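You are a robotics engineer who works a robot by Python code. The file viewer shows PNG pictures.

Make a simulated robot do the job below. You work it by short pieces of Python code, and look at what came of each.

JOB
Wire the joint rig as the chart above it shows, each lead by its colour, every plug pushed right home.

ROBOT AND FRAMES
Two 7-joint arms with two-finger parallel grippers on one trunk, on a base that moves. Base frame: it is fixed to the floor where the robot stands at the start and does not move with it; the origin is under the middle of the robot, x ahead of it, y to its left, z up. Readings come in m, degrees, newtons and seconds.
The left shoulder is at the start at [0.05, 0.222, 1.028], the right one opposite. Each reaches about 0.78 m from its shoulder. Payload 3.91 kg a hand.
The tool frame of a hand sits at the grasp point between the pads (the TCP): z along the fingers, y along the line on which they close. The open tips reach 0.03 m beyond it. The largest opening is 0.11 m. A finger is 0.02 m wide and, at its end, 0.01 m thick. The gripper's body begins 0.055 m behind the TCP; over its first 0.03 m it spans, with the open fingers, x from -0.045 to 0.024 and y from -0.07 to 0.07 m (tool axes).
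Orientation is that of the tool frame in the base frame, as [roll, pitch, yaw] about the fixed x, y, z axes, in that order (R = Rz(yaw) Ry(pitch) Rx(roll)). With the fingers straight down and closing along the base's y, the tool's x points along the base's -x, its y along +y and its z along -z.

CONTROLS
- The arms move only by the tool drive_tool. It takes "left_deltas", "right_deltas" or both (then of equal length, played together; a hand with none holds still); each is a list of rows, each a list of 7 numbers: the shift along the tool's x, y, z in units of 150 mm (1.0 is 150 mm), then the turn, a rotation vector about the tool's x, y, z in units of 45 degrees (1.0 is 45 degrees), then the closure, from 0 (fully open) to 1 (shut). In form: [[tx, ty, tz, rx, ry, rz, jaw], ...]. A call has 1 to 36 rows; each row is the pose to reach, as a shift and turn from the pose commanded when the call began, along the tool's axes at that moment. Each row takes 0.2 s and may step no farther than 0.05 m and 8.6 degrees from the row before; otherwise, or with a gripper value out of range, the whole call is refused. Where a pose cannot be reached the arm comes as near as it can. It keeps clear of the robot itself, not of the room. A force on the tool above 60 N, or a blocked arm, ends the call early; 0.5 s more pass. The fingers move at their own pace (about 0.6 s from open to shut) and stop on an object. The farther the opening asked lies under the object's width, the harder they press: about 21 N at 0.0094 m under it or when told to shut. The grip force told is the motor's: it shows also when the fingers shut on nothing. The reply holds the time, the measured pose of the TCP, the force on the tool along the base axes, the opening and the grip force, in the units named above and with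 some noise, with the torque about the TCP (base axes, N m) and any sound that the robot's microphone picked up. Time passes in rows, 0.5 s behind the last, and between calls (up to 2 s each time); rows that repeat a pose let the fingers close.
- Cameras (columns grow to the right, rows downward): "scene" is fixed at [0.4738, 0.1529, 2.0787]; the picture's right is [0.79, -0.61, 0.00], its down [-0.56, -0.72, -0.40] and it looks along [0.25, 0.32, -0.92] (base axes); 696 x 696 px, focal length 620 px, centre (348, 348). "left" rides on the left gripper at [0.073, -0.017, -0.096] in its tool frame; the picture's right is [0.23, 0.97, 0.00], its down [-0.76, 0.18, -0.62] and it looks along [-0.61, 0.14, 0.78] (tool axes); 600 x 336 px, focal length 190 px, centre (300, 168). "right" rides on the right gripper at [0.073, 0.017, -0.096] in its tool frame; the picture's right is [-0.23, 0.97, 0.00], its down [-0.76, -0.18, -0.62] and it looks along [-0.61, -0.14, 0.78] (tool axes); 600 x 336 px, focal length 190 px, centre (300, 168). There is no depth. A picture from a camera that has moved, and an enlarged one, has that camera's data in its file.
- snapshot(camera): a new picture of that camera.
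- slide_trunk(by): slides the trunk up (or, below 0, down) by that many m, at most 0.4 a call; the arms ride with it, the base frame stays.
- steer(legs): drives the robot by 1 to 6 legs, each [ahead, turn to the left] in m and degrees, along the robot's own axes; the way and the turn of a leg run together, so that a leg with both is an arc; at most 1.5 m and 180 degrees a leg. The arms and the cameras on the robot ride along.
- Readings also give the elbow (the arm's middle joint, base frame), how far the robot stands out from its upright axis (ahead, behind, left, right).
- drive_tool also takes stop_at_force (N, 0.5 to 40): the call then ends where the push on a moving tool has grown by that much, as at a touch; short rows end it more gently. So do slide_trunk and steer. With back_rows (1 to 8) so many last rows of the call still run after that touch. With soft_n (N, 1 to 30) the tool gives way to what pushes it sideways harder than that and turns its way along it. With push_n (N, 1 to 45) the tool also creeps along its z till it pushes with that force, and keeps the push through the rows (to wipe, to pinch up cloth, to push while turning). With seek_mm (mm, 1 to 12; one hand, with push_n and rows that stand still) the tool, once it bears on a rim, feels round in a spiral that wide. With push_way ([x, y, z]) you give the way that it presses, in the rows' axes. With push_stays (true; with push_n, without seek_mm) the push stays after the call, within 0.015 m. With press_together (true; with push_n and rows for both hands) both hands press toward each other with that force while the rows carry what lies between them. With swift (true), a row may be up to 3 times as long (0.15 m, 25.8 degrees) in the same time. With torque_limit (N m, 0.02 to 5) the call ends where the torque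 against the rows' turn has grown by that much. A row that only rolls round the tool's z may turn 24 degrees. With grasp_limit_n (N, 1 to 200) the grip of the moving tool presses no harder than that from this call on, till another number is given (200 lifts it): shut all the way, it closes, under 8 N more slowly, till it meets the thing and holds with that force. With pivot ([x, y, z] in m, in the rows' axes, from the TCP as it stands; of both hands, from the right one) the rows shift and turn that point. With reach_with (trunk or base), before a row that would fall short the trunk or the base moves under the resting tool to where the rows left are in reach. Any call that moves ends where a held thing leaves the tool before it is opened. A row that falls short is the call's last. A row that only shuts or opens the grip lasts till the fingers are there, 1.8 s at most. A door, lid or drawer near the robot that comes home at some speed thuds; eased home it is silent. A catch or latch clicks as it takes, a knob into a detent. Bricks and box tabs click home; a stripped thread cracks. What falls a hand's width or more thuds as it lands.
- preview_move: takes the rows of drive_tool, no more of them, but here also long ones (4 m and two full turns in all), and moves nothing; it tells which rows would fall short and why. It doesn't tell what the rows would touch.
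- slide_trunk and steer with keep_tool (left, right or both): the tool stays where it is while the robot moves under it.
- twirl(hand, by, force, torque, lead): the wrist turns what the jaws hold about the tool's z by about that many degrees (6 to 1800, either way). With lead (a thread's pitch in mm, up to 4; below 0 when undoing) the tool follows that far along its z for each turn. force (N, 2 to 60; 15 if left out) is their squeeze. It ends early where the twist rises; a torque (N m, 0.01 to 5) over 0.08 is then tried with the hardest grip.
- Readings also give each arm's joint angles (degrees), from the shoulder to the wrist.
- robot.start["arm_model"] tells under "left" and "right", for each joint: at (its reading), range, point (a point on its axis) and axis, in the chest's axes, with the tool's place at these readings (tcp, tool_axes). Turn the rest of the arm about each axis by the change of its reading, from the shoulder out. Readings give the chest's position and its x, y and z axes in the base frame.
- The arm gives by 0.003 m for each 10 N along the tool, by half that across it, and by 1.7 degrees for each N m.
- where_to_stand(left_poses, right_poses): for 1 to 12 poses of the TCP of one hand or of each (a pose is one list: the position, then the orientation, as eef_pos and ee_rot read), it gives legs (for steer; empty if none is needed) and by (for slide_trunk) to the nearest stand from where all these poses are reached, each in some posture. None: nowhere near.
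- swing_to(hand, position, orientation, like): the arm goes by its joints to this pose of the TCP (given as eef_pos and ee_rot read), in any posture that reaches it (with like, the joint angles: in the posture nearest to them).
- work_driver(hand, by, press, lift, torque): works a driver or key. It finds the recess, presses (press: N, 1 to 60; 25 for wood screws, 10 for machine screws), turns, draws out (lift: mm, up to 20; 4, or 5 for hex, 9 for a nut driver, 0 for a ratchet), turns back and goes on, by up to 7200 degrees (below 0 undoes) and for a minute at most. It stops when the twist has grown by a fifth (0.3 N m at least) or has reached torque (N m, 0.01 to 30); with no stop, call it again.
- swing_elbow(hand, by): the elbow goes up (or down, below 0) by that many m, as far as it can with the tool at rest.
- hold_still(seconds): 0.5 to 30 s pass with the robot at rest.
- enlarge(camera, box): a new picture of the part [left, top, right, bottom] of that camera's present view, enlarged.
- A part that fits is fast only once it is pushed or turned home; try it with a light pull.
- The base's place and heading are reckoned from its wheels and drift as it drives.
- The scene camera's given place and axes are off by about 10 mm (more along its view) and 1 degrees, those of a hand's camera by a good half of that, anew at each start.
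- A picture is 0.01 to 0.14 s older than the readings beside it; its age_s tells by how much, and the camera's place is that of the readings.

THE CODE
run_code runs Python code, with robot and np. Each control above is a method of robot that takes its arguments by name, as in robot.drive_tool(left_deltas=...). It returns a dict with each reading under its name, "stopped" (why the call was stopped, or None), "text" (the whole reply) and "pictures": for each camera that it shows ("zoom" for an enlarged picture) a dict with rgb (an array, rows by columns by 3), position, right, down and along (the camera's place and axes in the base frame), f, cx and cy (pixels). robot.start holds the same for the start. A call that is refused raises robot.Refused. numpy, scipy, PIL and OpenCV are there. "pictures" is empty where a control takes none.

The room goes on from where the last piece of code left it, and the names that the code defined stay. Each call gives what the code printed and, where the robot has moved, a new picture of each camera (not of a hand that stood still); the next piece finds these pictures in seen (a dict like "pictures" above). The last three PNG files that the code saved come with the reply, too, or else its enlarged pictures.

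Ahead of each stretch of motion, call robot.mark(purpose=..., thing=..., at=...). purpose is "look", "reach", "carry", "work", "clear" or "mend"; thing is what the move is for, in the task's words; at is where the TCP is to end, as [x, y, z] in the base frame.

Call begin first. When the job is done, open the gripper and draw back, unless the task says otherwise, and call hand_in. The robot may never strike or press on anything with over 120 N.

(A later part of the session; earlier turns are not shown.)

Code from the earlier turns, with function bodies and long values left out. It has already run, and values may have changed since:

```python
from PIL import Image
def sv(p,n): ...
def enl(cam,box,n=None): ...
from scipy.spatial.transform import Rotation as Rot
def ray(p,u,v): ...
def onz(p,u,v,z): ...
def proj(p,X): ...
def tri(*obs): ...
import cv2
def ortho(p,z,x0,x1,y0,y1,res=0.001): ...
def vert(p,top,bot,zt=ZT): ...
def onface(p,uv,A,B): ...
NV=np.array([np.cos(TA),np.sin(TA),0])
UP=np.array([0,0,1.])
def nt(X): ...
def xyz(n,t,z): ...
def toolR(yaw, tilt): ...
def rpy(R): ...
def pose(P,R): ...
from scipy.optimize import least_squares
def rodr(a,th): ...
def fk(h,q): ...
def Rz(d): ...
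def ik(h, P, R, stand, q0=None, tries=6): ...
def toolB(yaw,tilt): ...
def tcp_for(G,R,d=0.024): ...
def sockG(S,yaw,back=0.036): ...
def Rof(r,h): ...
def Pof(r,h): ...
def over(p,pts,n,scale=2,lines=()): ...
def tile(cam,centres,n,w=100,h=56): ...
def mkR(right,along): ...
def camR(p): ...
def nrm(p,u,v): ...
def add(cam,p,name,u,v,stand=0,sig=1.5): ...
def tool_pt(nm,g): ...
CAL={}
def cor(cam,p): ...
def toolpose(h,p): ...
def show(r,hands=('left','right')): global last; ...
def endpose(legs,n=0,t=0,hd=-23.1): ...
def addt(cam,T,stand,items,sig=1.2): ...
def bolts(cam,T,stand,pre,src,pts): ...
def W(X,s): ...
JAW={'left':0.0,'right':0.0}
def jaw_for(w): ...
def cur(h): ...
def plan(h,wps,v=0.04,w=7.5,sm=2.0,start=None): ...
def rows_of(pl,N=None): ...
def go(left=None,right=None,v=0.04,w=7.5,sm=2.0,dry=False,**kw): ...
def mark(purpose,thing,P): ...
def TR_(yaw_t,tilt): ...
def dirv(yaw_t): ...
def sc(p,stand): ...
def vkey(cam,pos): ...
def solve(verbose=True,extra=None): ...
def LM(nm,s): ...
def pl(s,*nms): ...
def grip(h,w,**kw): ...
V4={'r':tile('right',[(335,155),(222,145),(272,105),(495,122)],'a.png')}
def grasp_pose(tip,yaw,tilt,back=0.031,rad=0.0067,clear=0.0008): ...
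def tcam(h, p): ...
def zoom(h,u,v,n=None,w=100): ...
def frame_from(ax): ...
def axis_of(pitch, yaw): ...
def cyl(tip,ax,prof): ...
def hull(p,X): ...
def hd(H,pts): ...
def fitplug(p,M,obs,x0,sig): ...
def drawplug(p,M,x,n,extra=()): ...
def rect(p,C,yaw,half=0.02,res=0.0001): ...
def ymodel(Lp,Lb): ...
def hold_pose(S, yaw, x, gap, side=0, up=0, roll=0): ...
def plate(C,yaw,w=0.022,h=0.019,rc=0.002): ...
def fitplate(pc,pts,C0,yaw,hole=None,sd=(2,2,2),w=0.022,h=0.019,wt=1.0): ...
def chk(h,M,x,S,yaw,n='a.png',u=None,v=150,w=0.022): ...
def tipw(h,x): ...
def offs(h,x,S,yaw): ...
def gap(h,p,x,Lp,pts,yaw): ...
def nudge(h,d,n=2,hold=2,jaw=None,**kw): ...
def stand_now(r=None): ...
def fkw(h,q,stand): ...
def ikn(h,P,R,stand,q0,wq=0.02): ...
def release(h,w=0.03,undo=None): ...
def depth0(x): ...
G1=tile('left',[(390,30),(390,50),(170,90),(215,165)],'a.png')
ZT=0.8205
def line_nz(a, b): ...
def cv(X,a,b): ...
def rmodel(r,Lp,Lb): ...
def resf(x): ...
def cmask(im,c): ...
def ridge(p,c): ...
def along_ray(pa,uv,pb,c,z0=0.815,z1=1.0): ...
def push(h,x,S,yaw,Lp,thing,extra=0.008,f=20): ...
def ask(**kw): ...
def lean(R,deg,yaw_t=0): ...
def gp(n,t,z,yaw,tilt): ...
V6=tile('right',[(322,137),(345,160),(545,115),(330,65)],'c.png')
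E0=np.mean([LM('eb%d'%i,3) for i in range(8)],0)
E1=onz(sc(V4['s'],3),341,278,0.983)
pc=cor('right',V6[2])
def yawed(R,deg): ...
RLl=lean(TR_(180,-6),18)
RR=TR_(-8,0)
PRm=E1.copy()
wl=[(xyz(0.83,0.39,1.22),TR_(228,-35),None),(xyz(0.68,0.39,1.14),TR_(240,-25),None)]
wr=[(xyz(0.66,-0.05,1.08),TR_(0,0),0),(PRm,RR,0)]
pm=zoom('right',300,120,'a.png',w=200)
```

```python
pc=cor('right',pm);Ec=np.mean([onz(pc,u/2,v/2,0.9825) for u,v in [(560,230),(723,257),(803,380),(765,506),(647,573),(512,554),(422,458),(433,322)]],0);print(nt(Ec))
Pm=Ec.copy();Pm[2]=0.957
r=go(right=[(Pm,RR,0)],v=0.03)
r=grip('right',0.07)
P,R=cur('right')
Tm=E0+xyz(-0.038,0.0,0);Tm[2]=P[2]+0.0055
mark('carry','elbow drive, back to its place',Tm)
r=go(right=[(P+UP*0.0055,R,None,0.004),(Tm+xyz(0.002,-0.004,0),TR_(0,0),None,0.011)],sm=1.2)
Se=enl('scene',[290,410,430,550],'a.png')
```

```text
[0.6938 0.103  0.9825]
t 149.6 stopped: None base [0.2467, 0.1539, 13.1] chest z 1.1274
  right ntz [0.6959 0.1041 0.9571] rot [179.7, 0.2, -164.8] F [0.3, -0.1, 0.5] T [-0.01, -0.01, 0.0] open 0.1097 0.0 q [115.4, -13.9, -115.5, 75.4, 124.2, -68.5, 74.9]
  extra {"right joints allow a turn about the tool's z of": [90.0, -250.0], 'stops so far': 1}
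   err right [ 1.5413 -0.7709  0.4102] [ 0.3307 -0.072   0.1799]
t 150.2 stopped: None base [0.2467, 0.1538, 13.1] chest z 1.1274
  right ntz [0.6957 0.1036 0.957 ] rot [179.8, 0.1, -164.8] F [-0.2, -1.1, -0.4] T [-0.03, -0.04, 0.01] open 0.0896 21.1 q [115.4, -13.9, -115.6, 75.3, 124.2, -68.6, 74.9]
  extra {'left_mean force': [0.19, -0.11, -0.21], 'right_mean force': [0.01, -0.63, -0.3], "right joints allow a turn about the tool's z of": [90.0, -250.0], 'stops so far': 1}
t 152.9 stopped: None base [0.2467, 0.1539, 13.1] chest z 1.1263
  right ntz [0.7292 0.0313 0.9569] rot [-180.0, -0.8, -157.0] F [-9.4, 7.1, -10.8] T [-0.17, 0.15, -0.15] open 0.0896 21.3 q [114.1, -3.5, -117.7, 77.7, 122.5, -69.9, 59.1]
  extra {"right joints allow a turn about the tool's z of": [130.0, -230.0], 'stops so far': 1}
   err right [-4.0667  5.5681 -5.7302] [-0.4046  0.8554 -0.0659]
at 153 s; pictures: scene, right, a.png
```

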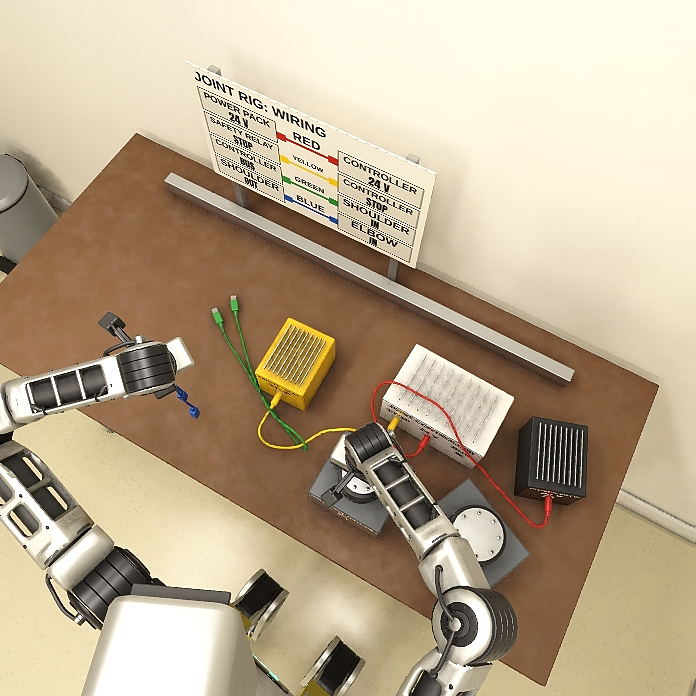

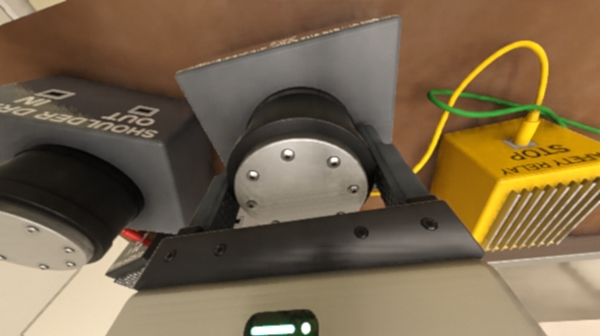

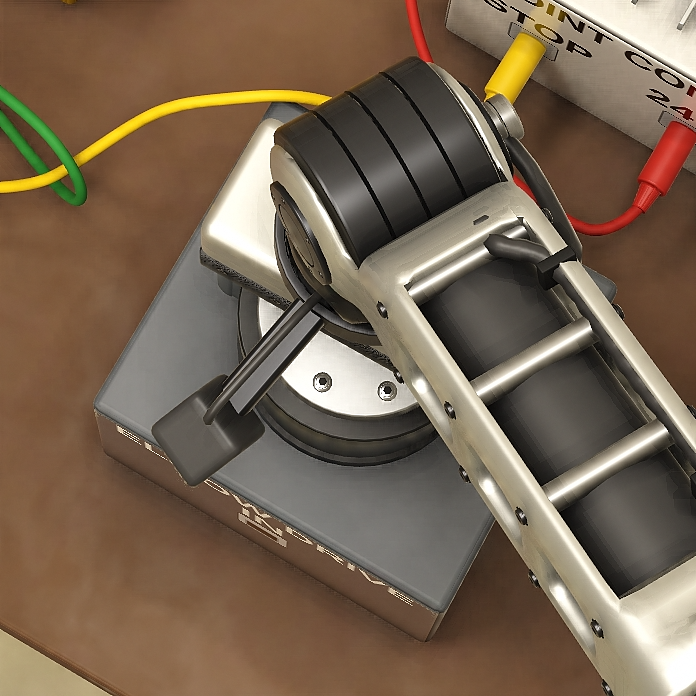

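```python
P,R=cur('right');F=np.array(last['right_wrist_force'])
PK=xyz(0.62,-0.37,1.10)
mark('clear','elbow drive',PK)
rel=F*np.array([0.00045,0.00045,0.0004])
robot.drive_tool(right_deltas=[list(R.T@rel/0.15)+[0,0,0,JAW['right']]]+[list(R.T@rel/0.15)+[0,0,0,0]]*2);JAW['right']=0
P,R=cur('right')
r=go(right=[(P+UP*0.09,R,0),(xyz(0.68,-0.15,1.09),TR_(10,8),0),(PK,TR_(20,10),0)])
wl=[(xyz(0.675,0.355,1.088),TR_(240,-25),None,0.012),(xyz(0.675,0.42,1.045),TR_(240,-23),None),(xyz(0.675,0.495,0.965),TR_(240,-18),None),(xyz(0.675,0.545,0.89),TR_(240,-12),None),(xyz(0.675,0.56,0.862),TR_(240,-10),None)]
go(left=wl,v=0.02,dry=True)
mark('carry','blue lead, laid down at the front left',wl[-1][0])
r=go(left=wl,v=0.02)
Sb=enl('scene',[120,340,280,500],'a.png')
```

```text
t 159.8 stopped: None base [0.2467, 0.1539, 13.1] chest z 1.1253
  right ntz [ 0.6202 -0.3719  1.1013] rot [-179.8, 10.2, -136.9] F [0.0, 0.4, 0.2] T [0.01, 0.03, 0.0] open 0.1098 0.1 q [141.0, 72.0, -118.8, 105.5, 109.0, -95.3, 2.3]
  extra {"right joints allow a turn about the tool's z of": [170.0, -170.0], 'stops so far': 1}
   err right [ 0.427  -1.7271  0.6093] [-0.1145 -0.1955 -0.0614]
23 every row is in reach
t 165.6 stopped: None base [0.2467, 0.1539, 13.1] chest z 1.1238
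  left ntz [0.6751 0.5593 0.8619] rot [179.8, -10.0, 83.1] F [0.0, 0.2, -0.4] T [-0.01, 0.01, -0.02] open 0.0036 20.8 q [120.0, 107.1, -126.0, 101.6, 71.0, -81.0, -111.2]
  extra {"left joints allow a turn about the tool's z of": [60.0, -300.0], 'stops so far': 1}
   err left [ 0.436  -1.7061  0.65  ] [ 0.0341 -0.0977 -0.1413]
at 166 s; pictures: scene, right, left, a.png
```

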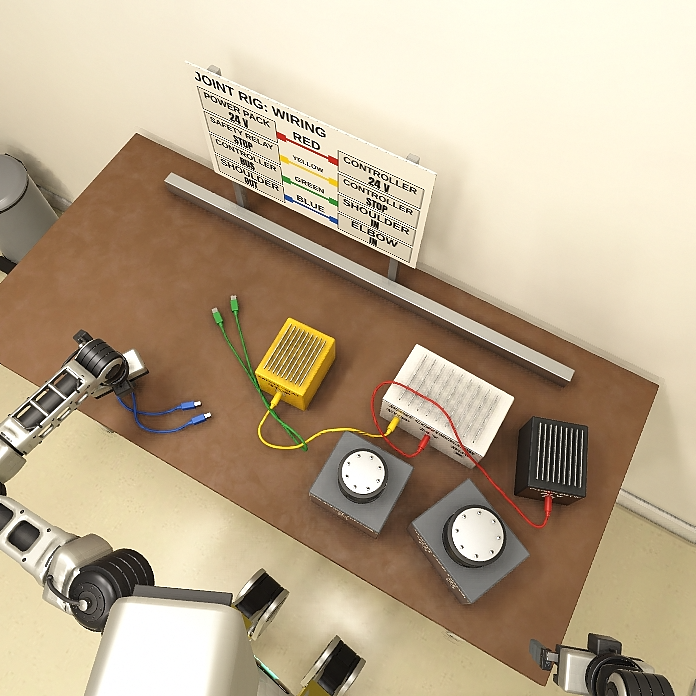

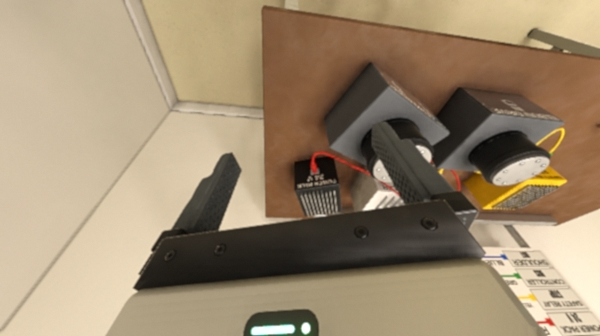

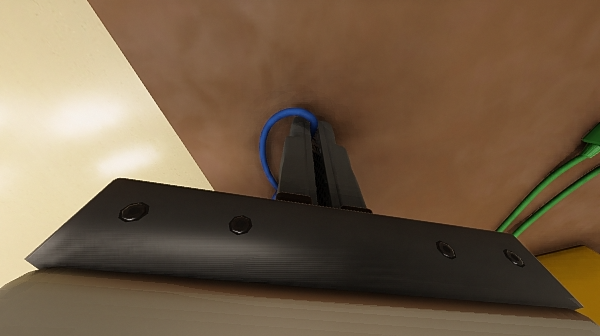

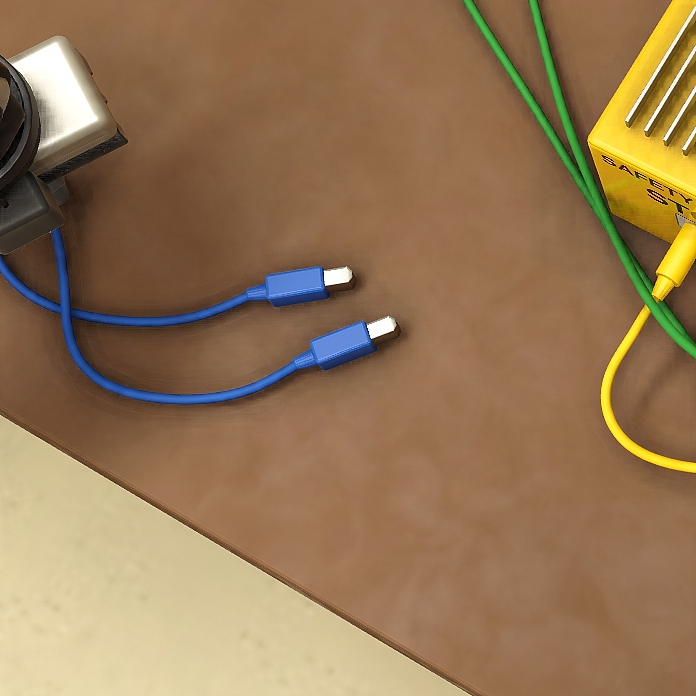

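```python
ps=sc(Sb,3)
for a,b in [((399,325),(314,348)),((353,275),(267,283))]:
    A=onz(ps,*a,0.835);B=onz(ps,*b,0.836);d=nt(A-B);print(nt(A),nt(B),np.linalg.norm(d),np.degrees(np.arctan2(d[1],d[0])))
A=onz(ps,399,325,0.835);YA=-46
mark('clear','blue lead loop',xyz(0.675,0.55,0.93))
r=release('left',0.03)
P,R=cur('left')
Rb=TR_(YA,14);Pb=A-dirv(YA)*0.028-Rb[:,2]*0.026+UP*0.055
mark('reach','blue lead, first plug',Pb-UP*0.055)
wl=[(P+UP*0.06,R,None,0.025),(Pb,Rb,jaw_for(0.032))]
go(left=wl,dry=True);r=go(left=wl)
Sb=enl('scene',[120,340,280,500],'a.png')
pc=cor('left',robot.snapshot(camera='left')['pictures']['left']);uv=proj(pc,A-0.022*dirv(YA));print(uv)
pg=zoom('left',*uv,'b.png')
```

```text
[0.7071 0.3724 0.835 ] [0.6777 0.4006 0.836 ] 0.04071076845739856 -43.86879666834828
[0.717  0.4056 0.835 ] [0.6933 0.4386 0.836 ] 0.04064592073876949 -54.35421431777792
15 every row is in reach
t 170.1 stopped: None base [0.2467, 0.1539, 13.1] chest z 1.126
  left ntz [0.6813 0.3973 0.9146] rot [-179.8, 13.9, 157.3] F [-0.4, 0.0, -0.2] T [-0.02, -0.01, 0.02] open 0.0317 0.1 q [125.3, 104.4, -125.0, 120.7, 86.8, -80.5, -17.4]
  extra {"left joints allow a turn about the tool's z of": [150.0, -190.0], 'stops so far': 1}
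   err left [-1.3095 -0.8923  0.4941] [-0.0754  0.1177  0.1162]
[310.8271  96.968 ]
at 170 s; pictures: scene, left, a.png, b.png
```

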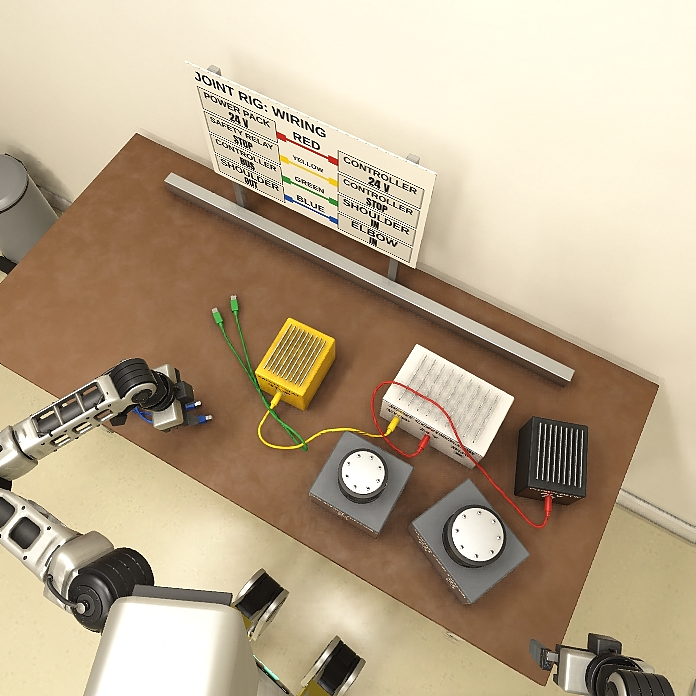

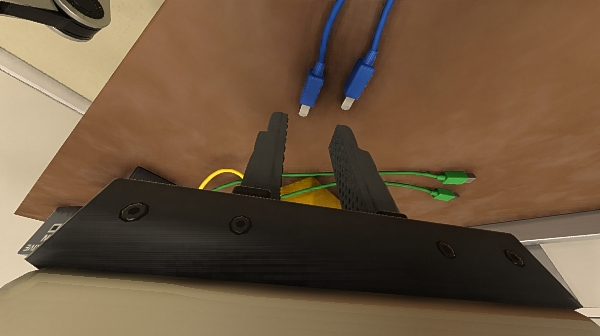

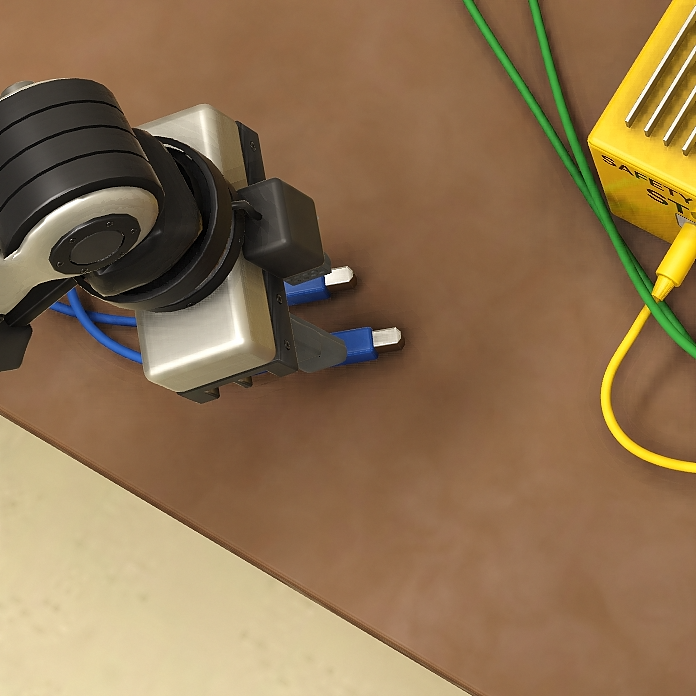

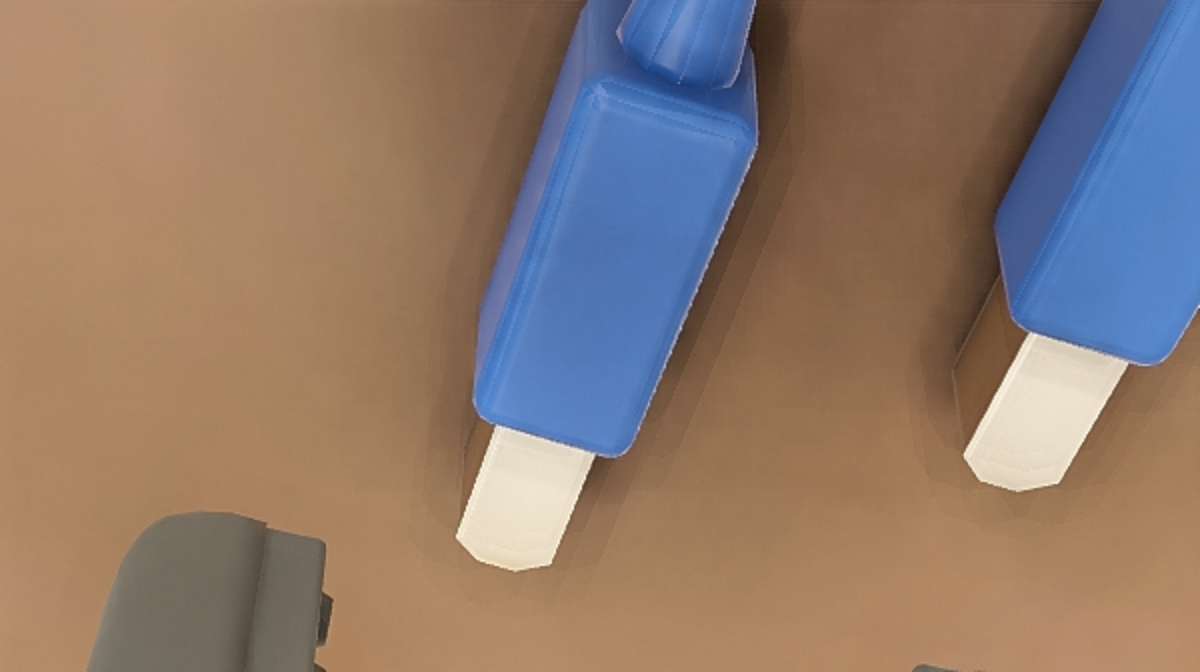

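```python
def rbox(tip,F,s0,s1,w,h,r):
    a,y,z=F;pts=[]
    dirs=np.array([[i,j,k] for i in (0,.5,1) for j in (0,.5,1) for k in (0,.5,1) if max(i,j,k)==1]);dirs=dirs/np.linalg.norm(dirs,axis=1)[:,None]
    for sa,s in ((1,s0+r),(-1,s1-r)):
        for sy in (-1,1):
            for sz in (-1,1):
                c=tip-a*s+y*sy*(w/2-r)+z*sz*(h/2-r);pts.append(c+r*(np.outer(dirs[:,0]*sa,a)+np.outer(dirs[:,1]*sy,y)+np.outer(dirs[:,2]*sz,z)))
    return np.vstack(pts)
def shell(tip,F,L,w,h):
    a,y,z=F;return np.array([tip-a*s+y*sy*w/2+z*zz for sy in(-1,1) for s,zz in [(0,0),(0.0013,h/2),(0.0013,-h/2),(L,h/2),(L,-h/2)]])
def wframe(yaw,roll): 
    a=dirv(yaw);y=dirv(yaw+90);z=np.cross(a,y);c,s=np.cos(np.radians(roll)),np.sin(np.radians(roll));return a,c*y+s*z,c*z-s*y
pA=cor('left',pg);pG=cor('left',G1[1])
obA=dict(body=np.array([(580,10),(530,170),(480,325),(474,400),(485,420),(610,458),(632,450),(690,305),(757,145),(755,60)])/2,shell=np.array([(457,538),(515,571),(551,565),(575,505),(466,445),(480,427)])/2)
obG=dict(body=np.array([(858,99),(900,101),(955,104),(969,122),(948,184),(900,185),(843,180),(836,168),(850,106)])-[600,0],shell=np.array([(1003,117),(1014,129),(1003,160),(990,181),(960,180),(975,115)])-[600,0])
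tG0=onz(pG,405,150,0.8265);tA0=onz(pA,257,285,0.835)
def resd(x):
    Wd,H,L,Ls,ws,hs,rr=x[:7]/1000;out=[(x[:7]-[16,12,28,12,12,8,1.5])/[2,2,2,2,1,1,.5]]
    for p_,ob,t0,y0,roll,zc,xx in ((pA,obA,tA0,-55,90,ZT+Wd/2,x[7:10]),(pG,obG,tG0,35,0,ZT+H/2,x[10:13])):
        tip=t0+xyz(xx[0],xx[1],0)/1000;tip[2]=zc;F=wframe(y0+xx[2],roll)
        out.append(hd(hull(p_,rbox(tip,F,Ls,Ls+L,Wd,H,rr)),ob['body']));out.append(hd(hull(p_,shell(tip,F,Ls,ws,hs)),ob['shell']))
    return np.concatenate(out)
x0=np.r_[16,12,28,12,12,8,1.5,np.zeros(6)]
o=least_squares(resd,x0,jac=lambda x:np.stack([(resd(x+e*0.05)-resd(x-e*0.05))/0.1 for e in np.eye(13)],1));print(o.x,np.round(o.fun,1))
```

```text
[14.4662 12.8934 27.1433 12.9419 11.6715  7.7613  1.2634  0.0799 -1.5277  4.561  -0.1596  0.0448  5.2317] [-0.8  0.4 -0.4  0.5 -0.3 -0.2 -0.5 -1.1  0.6  0.   0.1  0.6 -0.   0.2  1.2 -0.  -1.3 -0.8 -1.7 -0.1 -0.1 -1.6  2.1  0.6 -0.2 -0.7 -0.1 -0.8 -0.5  0.6  0.5
  0.8  0.3  2.3 -0.2  0.7 -0.3  0.1]
at 170 s; pictures: none, as the robot has not moved
```

```python
ZT=0.8192
BOX=dict(W=0.0148,H=0.013,L=0.0275,Ls=0.013,ws=0.0119,hs=0.0079,r=0.0013)
def fit_lying(p_,ob,t0,y0,roll):
    zc=ZT+(BOX['W'] if roll else BOX['H'])/2
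    def res(x):
        tip=np.array(t0)+xyz(x[0],x[1],0)/1000;tip[2]=zc+x[3]/1000;F=wframe(y0+x[2],roll)
        return np.r_[x[3]/0.5,hd(hull(p_,rbox(tip,F,BOX['Ls'],BOX['Ls']+BOX['L'],BOX['W'],BOX['H'],BOX['r'])),ob['body']),hd(hull(p_,shell(tip,F,BOX['Ls'],BOX['ws'],BOX['hs'])),ob['shell'])]
    o=least_squares(res,np.zeros(4),jac=lambda x:np.stack([(res(x+e*0.05)-res(x-e*0.05))/0.1 for e in np.eye(4)],1));x=o.x
    tip=np.array(t0)+xyz(x[0],x[1],0)/1000;tip[2]=zc+x[3]/1000;print('tip',nt(tip),'yaw',y0+x[2],np.round(o.fun,1));return tip,y0+x[2]
tipA,YA=fit_lying(pA,obA,tA0,-50.5,90)
def topple(tip,yaw,side=+1,w=0.032,pre=True):
    # finger on side (+1: the tool's +y finger) sweeps the plug over toward the other side
    Rt=TR_(yaw,2);ty=dirv(yaw+90)*side;C=tip-dirv(yaw)*0.0265;piv=C-ty*0.0065;piv[2]=ZT
    def at(y,z): return piv-ty*y/1000+UP*z/1000-Rt@np.array([0,side*w/2,0.03])
    down=[(at(-16.5,35),Rt,jaw_for(w),0.025),(at(-16.5,6.5),Rt,None,0.012)]
    sweep=[(at(*yz),Rt,None,0.003) for yz in [(-13.5,7),(-9,12.2),(-4,15),(2,16),(7.5,15.2)]]
    return down,sweep
down,sweep=topple(tipA,YA)
mark('reach','blue plug, to roll it onto its wide side',down[-1][0])
r=go(left=down,sm=1.2)
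zoom('left',315,130,'a.png',w=140)
mark('work','blue plug, roll it onto its wide side',sweep[-1][0])
r=go(left=sweep,sm=0.6)
pg=zoom('left',320,125,'b.png',w=140)
```

```text
tip [0.7066 0.3696 0.8267] yaw -50.36909652412116 [ 0.2 -0.6  0.9  0.1  0.2  0.9  0.1  0.3  1.3  0.2 -0.9 -0.6 -1.6  0.3  0.3 -1.3  2.4]
t 171.6 stopped: None base [0.2467, 0.1539, 13.1] chest z 1.1261
  left ntz [0.6838 0.3861 0.8548] rot [179.8, 1.8, 152.7] F [0.6, 0.1, 0.3] T [0.02, -0.01, 0.03] open 0.0317 0.0 q [116.2, 90.1, -132.7, 116.8, 82.6, -73.5, -12.7]
  extra {"left joints allow a turn about the tool's z of": [160.0, -180.0], 'stops so far': 1}
   err left [-0.2735 -1.2269 -0.3227] [ 0.245   0.1118 -0.0337]
t 173.9 stopped: None base [0.2467, 0.1539, 13.1] chest z 1.1261
  left ntz [0.6658 0.3719 0.863 ] rot [179.9, 2.3, 152.7] F [0.1, -0.7, -1.3] T [0.0, -0.01, 0.04] open 0.0317 0.1 q [116.4, 93.0, -131.0, 122.5, 81.1, -76.1, -9.5]
  extra {"left joints allow a turn about the tool's z of": [160.0, -180.0], 'stops so far': 1}
   err left [-0.5929  0.7774 -1.953 ] [ 0.0167 -0.2629  0.0101]
at 174 s; pictures: scene, left, a.png, b.png
```

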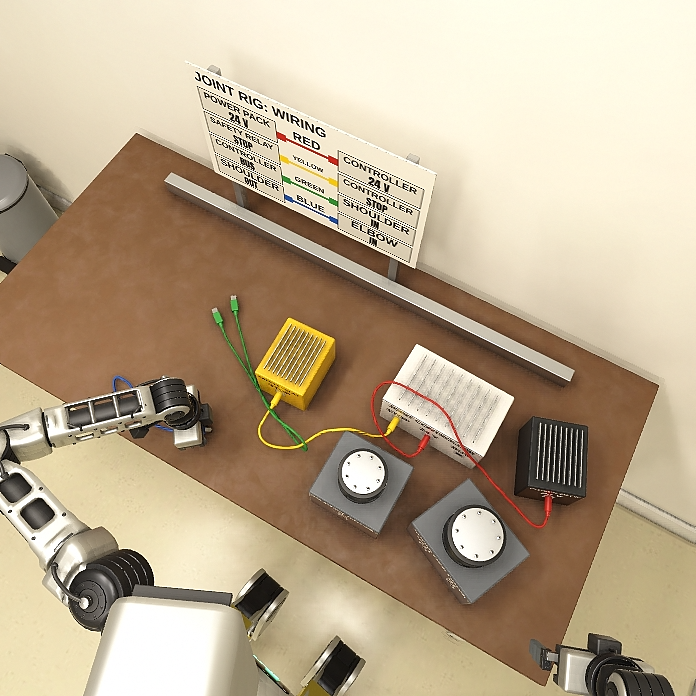

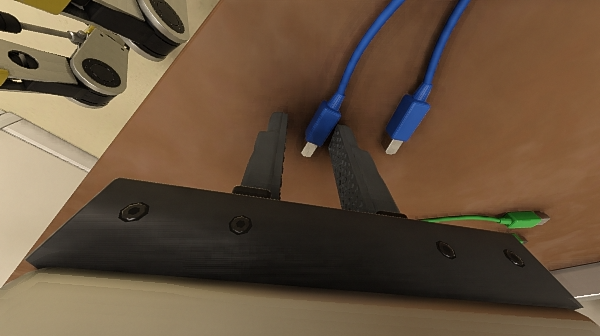

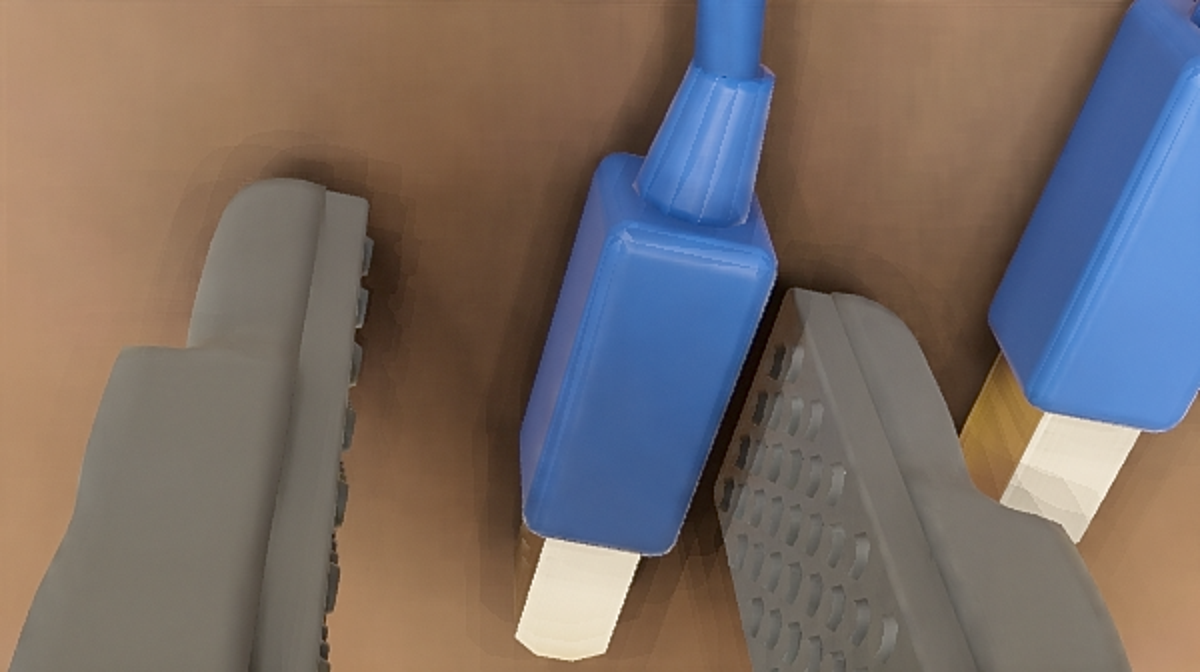

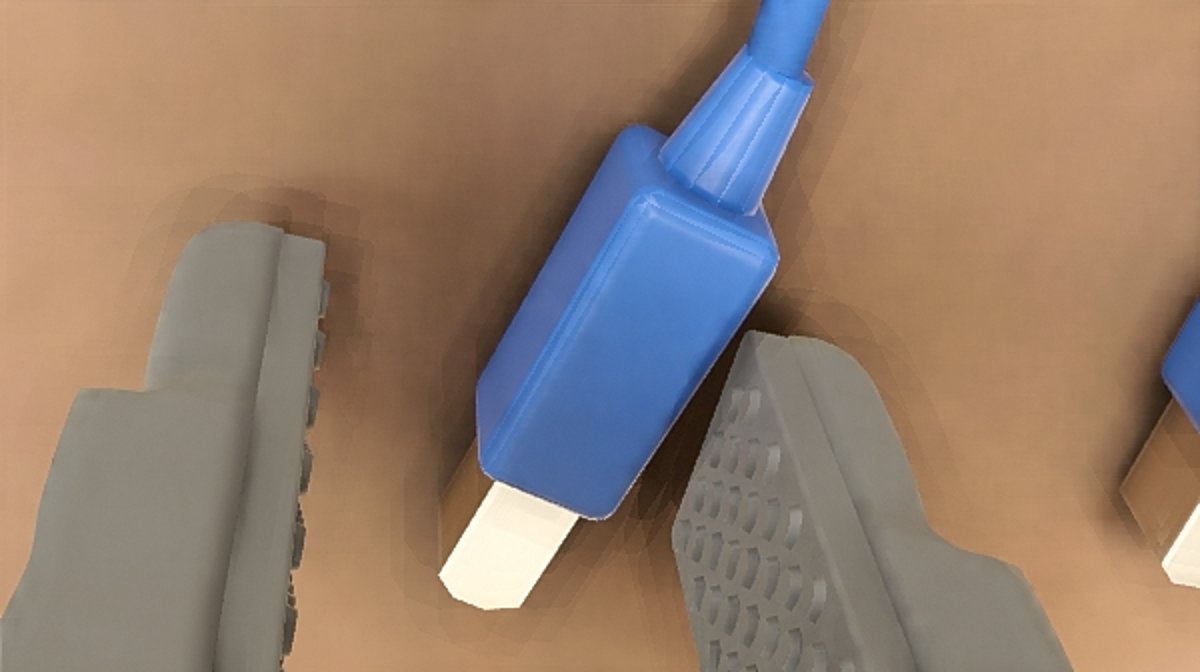

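```python
pA=cor('left',pg)
obA=dict(body=np.array([(620,135),(550,255),(477,388),(480,460),(495,480),(590,518),(612,512),(697,385),(778,262),(765,215),(640,125)])/2,shell=np.array([(440,577),(487,609),(521,607),(550,560),(441,495),(460,464)])/2)
tipA,YA=fit_lying(pA,obA,onz(pA,243,303,0.832),-60,90)
def plugF(yaw,roll,pitch=0):
    a,y,z=wframe(yaw,roll);M=np.stack([a,y,z],1)
    return Rot.from_rotvec(-dirv(yaw+90)*np.radians(pitch)).as_matrix()@M
def toolin(tilt,flip=False):
    # tool axes in the frame (a, y, z) of a grasp from +z
    th=np.radians(tilt);z=np.array([np.sin(th),0,-np.cos(th)]);x=np.array([-np.cos(th),0,-np.sin(th)]);M=np.stack([x,np.cross(z,x),z],1)
    return M@Rz(180) if flip else M
def handover(T,yaw,rollL,tl=-12,tr=18,flip=False,pitch=0):
    FL=plugF(yaw,-rollL,pitch);FR=plugF(yaw,90-rollL,pitch);a=FL[:,0]
    RL_=FL@toolin(tl,flip);RR_=FR@toolin(tr)
    return (T-RL_[:,2]*0.0255,RL_),(T-a*0.0295-RR_[:,2]*0.023,RR_)
stn=stand_now()
for T,yaw,rl in [(xyz(0.68,0.10,1.03),0,45),(xyz(0.68,0.10,1.03),-15,45),(xyz(0.67,0.14,1.02),-10,35),(xyz(0.66,0.16,1.0),-15,30),(xyz(0.68,0.18,1.0),0,30)]:
    L_,R_=handover(T,yaw,rl)
    ql,el=ikn('left',*L_,stn,[110,70,-110,110,80,-50,40]);qr,er=ikn('right',*R_,stn,[110,10,-110,100,120,-30,70])
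    C=xyz(*stn[:2],stn[3]);Rc=Rz(stn[2]+23.1)
    print(nt(T),yaw,rl,np.round(ql),round(el,1),np.round(qr),round(er,1),'wristR',fk('right',qr)[2][5],'elbows',fk('left',ql)[2][3][2],fk('right',qr)[2][3][2],nt(L_[1][:,2]))
```

```text
tip [0.6818 0.356  0.8258] yaw -63.67661104557655 [-1.5  1.8  0.9  1.1  1.1 -0.3  0.3  1.9  1.9  1.3  0.2 -0.6  0.6 -1.4 -0.7 -0.  -0.9 -0.4]
[0.68 0.1  1.03] 0 45 [106.  64. -98. 114. 135. -63.  46.] 0.0 [ 117.   22. -106.  121.   82.  -30.  109.] 0.0 wristR [ 0.3082 -0.035   0.0472] elbows 0.036637491278085285 0.12348997321379643 [-0.2079 -0.6917 -0.6917]
[0.68 0.1  1.03] -15 45 [102.  58. -95. 104. 140. -75.  32.] 0.0 [109.  17. -96. 125.  63. -51. 136.] 0.0 wristR [ 0.2698 -0.0118  0.0472] elbows 0.03430967482904067 0.09128159799020308 [-0.3798 -0.6143 -0.6917]
[0.67 0.14 1.02] -10 35 [ 109.   63. -101.  111.  134.  -77.   40.] 0.0 [ 89.  16. -87. 125.  47. -53. 133.] 0.0 wristR [ 0.2651 -0.0057  0.0102] elbows 0.047045854639610474 -0.004344285763157749 [-0.3022 -0.5164 -0.8013]
[0.66 0.16 1.  ] -15 30 [ 110.   63. -103.  112.  130.  -81.   37.] 0.0 [ 76.  10. -85. 126.  30. -62. 139.] 0.0 wristR [ 0.2368  0.0118 -0.0247] elbows 0.04725281270522018 -0.07166951137358765 [-0.3274 -0.4186 -0.8471]
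[0.68 0.18 1.  ] 0 30 [ 112.   70. -105.  113.  128.  -77.   47.] 0.0 [ 80.  14. -86. 116.  50. -40. 116.] 0.0 wristR [ 0.2999  0.0121 -0.0248] elbows 0.04099762825885636 -0.04809267564974937 [-0.2079 -0.4891 -0.8471]
at 174 s; pictures: none, as the robot has not moved
```

```python
def shell_grasp(tip,yaw,tl=-12,flip=False,s=0.0):
    R_=plugF(yaw,0)@toolin(tl,flip);th=np.radians(abs(tl))
    d=(0.03*np.cos(th)+0.01*np.sin(th)-(tip[2]-ZT-0.0008))/np.cos(th)
    return tip-dirv(yaw)*s-R_[:,2]*d,R_,d
Ps,Rs,d=shell_grasp(tipA,YA);print(d,nt(Ps))
P,R=cur('left')
mark('mend','blue plug, take it by its metal end to turn it over',Ps)
r=go(left=[(P+UP*0.008-dirv(-50+90)*-0.002,R,None,0.01),(Ps+UP*0.02,Rs,jaw_for(0.024),0.015),(Ps,Rs,None,0.01)],sm=1.2)
p0=zoom('left',315,110,'a.png',w=140)
```

```text
0.026153410074918334 [0.6842 0.3511 0.8514]
t 176.0 stopped: None base [0.2467, 0.1539, 13.1] chest z 1.124
  left ntz [0.685  0.3508 0.8519] rot [-179.9, -11.8, 139.1] F [-0.2, -0.7, -0.1] T [0.01, 0.02, -0.02] open 0.0233 0.1 q [105.1, 74.6, -124.9, 116.7, 81.9, -81.6, -11.4]
  extra {"left joints allow a turn about the tool's z of": [160.0, -180.0], 'stops so far': 1}
   err left [ 2.0098 -0.4525  1.2148] [-0.1404 -0.0784 -0.2283]
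at 176 s; pictures: scene, left, a.png
```

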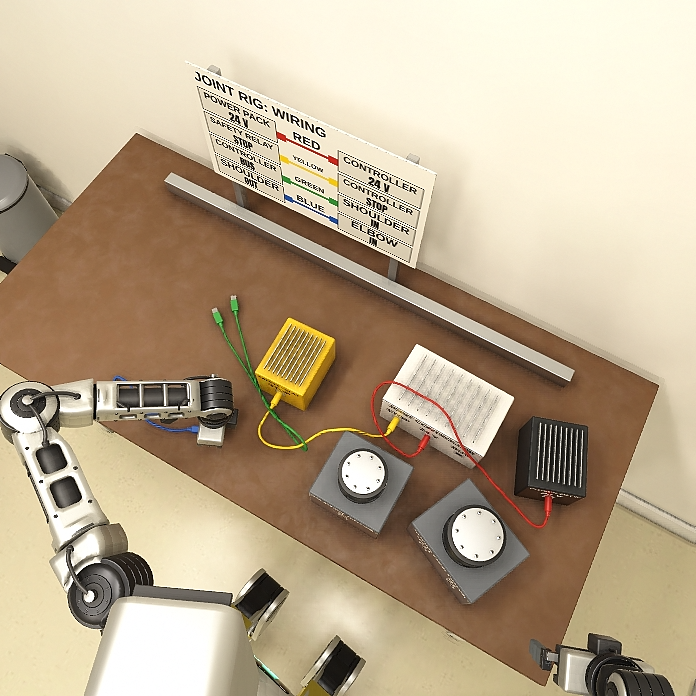

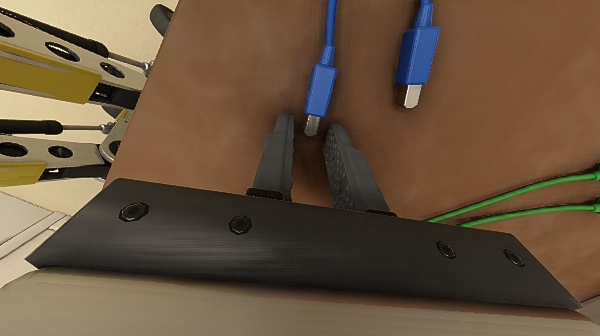

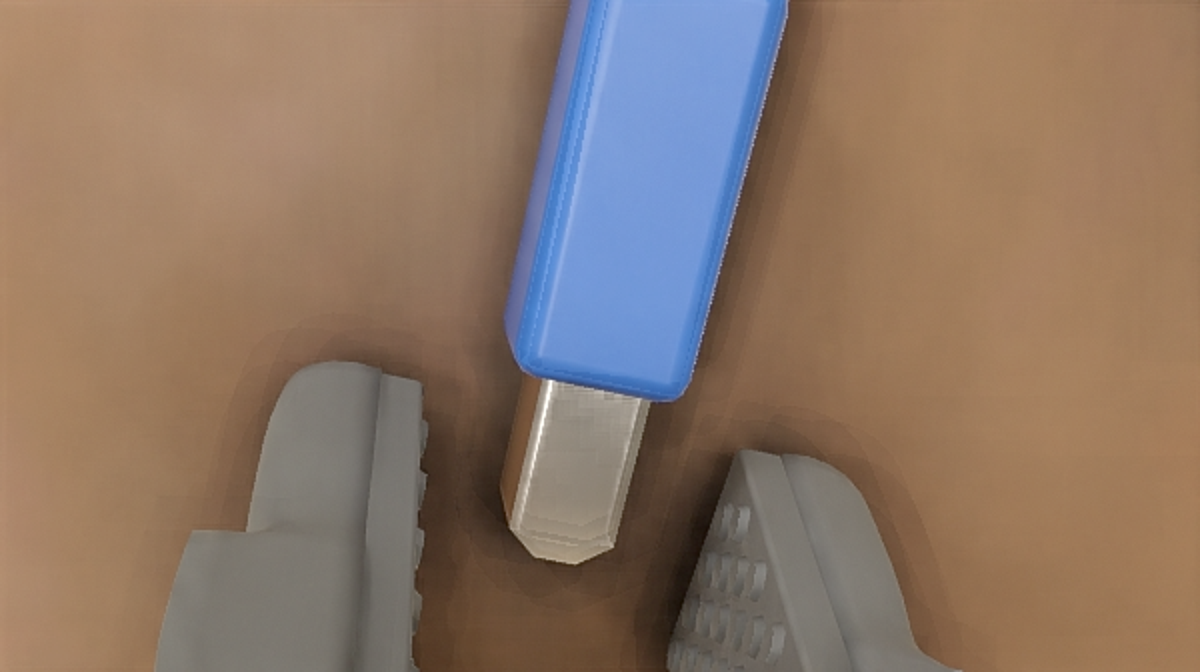

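```python
def tframe(x,roll):
    a,y,z=frame_from(axis_of(x[3],x[4]));c,s=np.cos(np.radians(roll)),np.sin(np.radians(roll));return a,c*y+s*z,c*z-s*y
def boxparts(x,roll):
    F=tframe(x,roll);t=np.array(x[:3])/1000;return dict(body=rbox(t,F,BOX['Ls'],BOX['Ls']+BOX['L'],BOX['W'],BOX['H'],BOX['r']),shell=shell(t,F,BOX['Ls'],BOX['ws'],BOX['hs']))
def fitbox(pt,ob,x0,sig,roll):
    x0=np.array(x0,float)
    def res(x):
        B=boxparts(x,roll);return np.concatenate([(x-x0)/sig]+[hd(hull(pt,B[k]),v) for k,v in ob.items()])
    o=least_squares(res,x0+0.01,jac=lambda x:np.stack([(res(x+e*0.05)-res(x-e*0.05))/0.1 for e in np.eye(5)],1))
    print('fit',o.x,'sd',np.round(np.sqrt(np.diag(np.linalg.inv(o.jac.T@o.jac))),2),'res',np.round(o.fun[5:],1));return o.x
def drawbox(pt,x,roll,n,extra=()):
    im=cv2.resize((255*(pt['rgb']/255.)**0.75).astype(np.uint8),None,fx=2,fy=2,interpolation=cv2.INTER_CUBIC)
    for X in boxparts(x,roll).values(): cv2.polylines(im,[np.round(hull(pt,X)*2).astype(np.int32)],True,(255,0,255),1)
    for X in extra: cv2.polylines(im,[np.round(proj(pt,X)*2).astype(np.int32)],True,(0,255,255),1)
    Image.fromarray(im).save(n)
ob=dict(body=np.array([(569,5),(535,170),(505,320),(520,365),(535,376),(668,402),(690,388),(740,190),(787,15)])/2,shell=np.array([(501,488),(510,527),(535,558),(575,565),(613,545),(635,460),(515,420)])/2)
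xs=fitbox(tcam('left',p0),ob,[0,0,26,-12,0],np.array([4,3,3,0.5,3]),90)
B=boxparts(xs,90)['body'];print('body x min',B[:,0].min(),'shell x min',boxparts(xs,90)['shell'][:,0].min())
```

```text
fit [  0.6831  -0.5751  25.5731 -12.5071   0.4395] sd [0.31 0.13 0.66 0.48 0.2 ] res [ 0.4  0.4  0.9  2.5  1.1  1.4  0.6  1.2  0.5  0.1  1.3 -3.1 -1.9  1.2  0.8 -0.2]
body x min 0.012014307666221698 shell x min -0.0006053982354281872
at 176 s; pictures: none, as the robot has not moved
```

```python
r=grip('left',0.0)
zoom('left',315,110,'c.png',w=140)
TH=xyz(0.68,0.16,1.015)
(PLh,RLh),(PRh,RRh)=handover(TH,0,35)
P,R=cur('left')
wl=[(P+UP*0.06,R,None,0.02),(xyz(0.68,0.26,1.0),Rot.from_matrix([R,RLh]).mean([0.5,0.5]).as_matrix(),None),(PLh,RLh,None)]
wr=[(xyz(0.64,-0.12,1.13),TR_(5,15),jaw_for(0.06)),(PRh-RRh[:,2]*0.05,RRh,jaw_for(0.032))]
go(left=wl,right=wr,dry=True)
```

```text
t 176.6 stopped: None base [0.2467, 0.1539, 13.1] chest z 1.124
  left ntz [0.685  0.3508 0.8519] rot [-179.9, -11.8, 139.1] F [0.1, -0.1, 0.4] T [-0.03, -0.01, -0.02] open 0.0072 21.5 q [105.1, 74.5, -124.9, 116.7, 81.9, -81.6, -11.4]
  extra {'left_mean force': [-0.15, -0.18, 0.04], 'right_mean force': [0.23, -0.12, 0.03], "left joints allow a turn about the tool's z of": [160.0, -180.0], 'stops so far': 1}
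16 every row is in reach
at 177 s; pictures: scene, left, c.png
```

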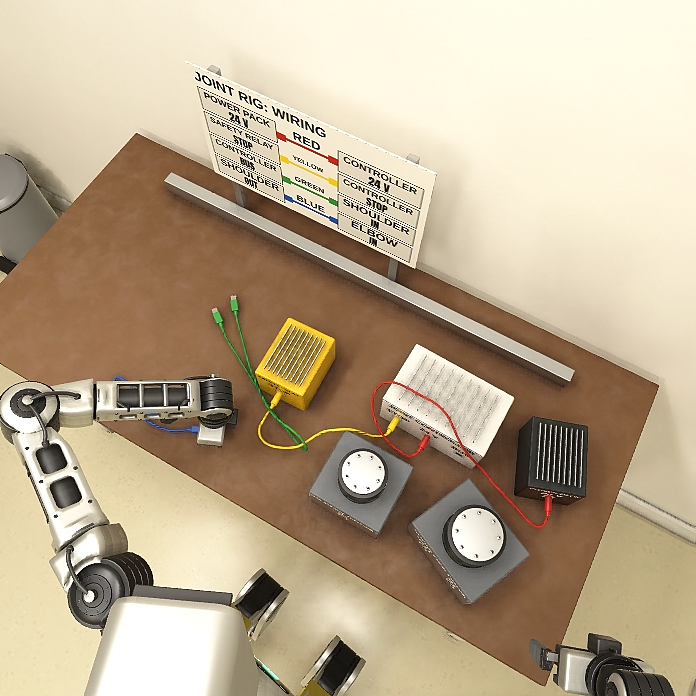

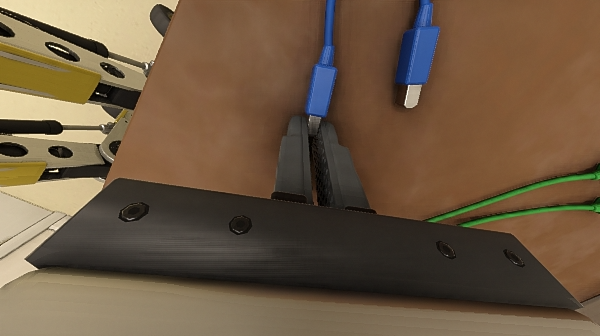

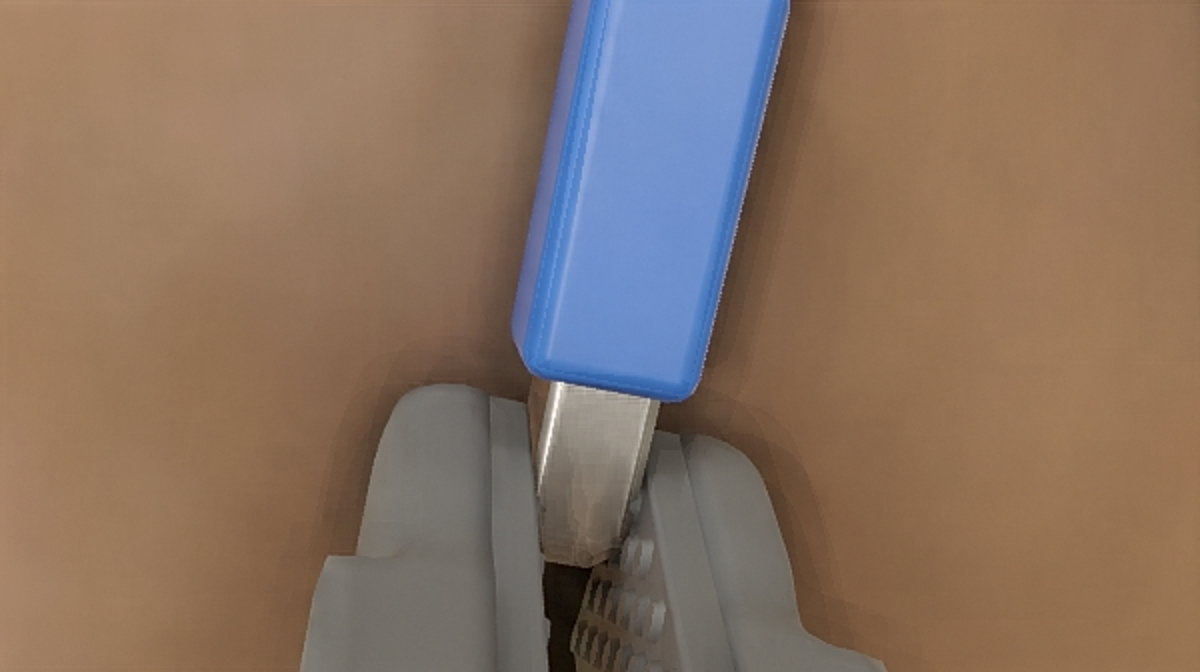

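```python
mark('carry','blue plug to the right hand, to turn it a quarter turn',PLh)
r=go(left=wl,right=wr)
p0=zoom('left',318,90,'a.png',w=180)
pc=cor('right',robot.snapshot(camera='right')['pictures']['right']);uv=proj(pc,TH-NV*0.022);print(uv)
q0=zoom('right',*uv,'b.png')
```

```text
t 180.5 stopped: None base [0.2467, 0.1539, 13.1] chest z 1.1256
  left ntz [0.6853 0.1742 1.0346] rot [-144.5, -9.9, -163.6] F [-0.6, -0.1, -1.4] T [0.02, -0.02, 0.0] open 0.0071 21.2 q [113.4, 69.0, -105.3, 113.8, 131.4, -73.1, 46.3]
  right ntz [0.6283 0.1051 1.0555] rot [123.7, 10.2, -171.7] F [0.2, -0.2, 0.4] T [-0.01, 0.01, -0.01] open 0.032 0.0 q [117.9, 20.9, -108.0, 125.3, 59.9, -20.9, 134.4]
  extra {"left joints allow a turn about the tool's z of": [220.0, -140.0], "right joints allow a turn about the tool's z of": [100.0, -360.0], 'stops so far': 1}
   err left [ 0.3493 -0.018   0.2274] [0.1717 0.0951 0.0852]
   err right [-0.8633  0.0316  1.4853] [-0.023   0.0996  0.0549]
[301.8676 130.7484]
at 181 s; pictures: scene, right, left, a.png, b.png
```

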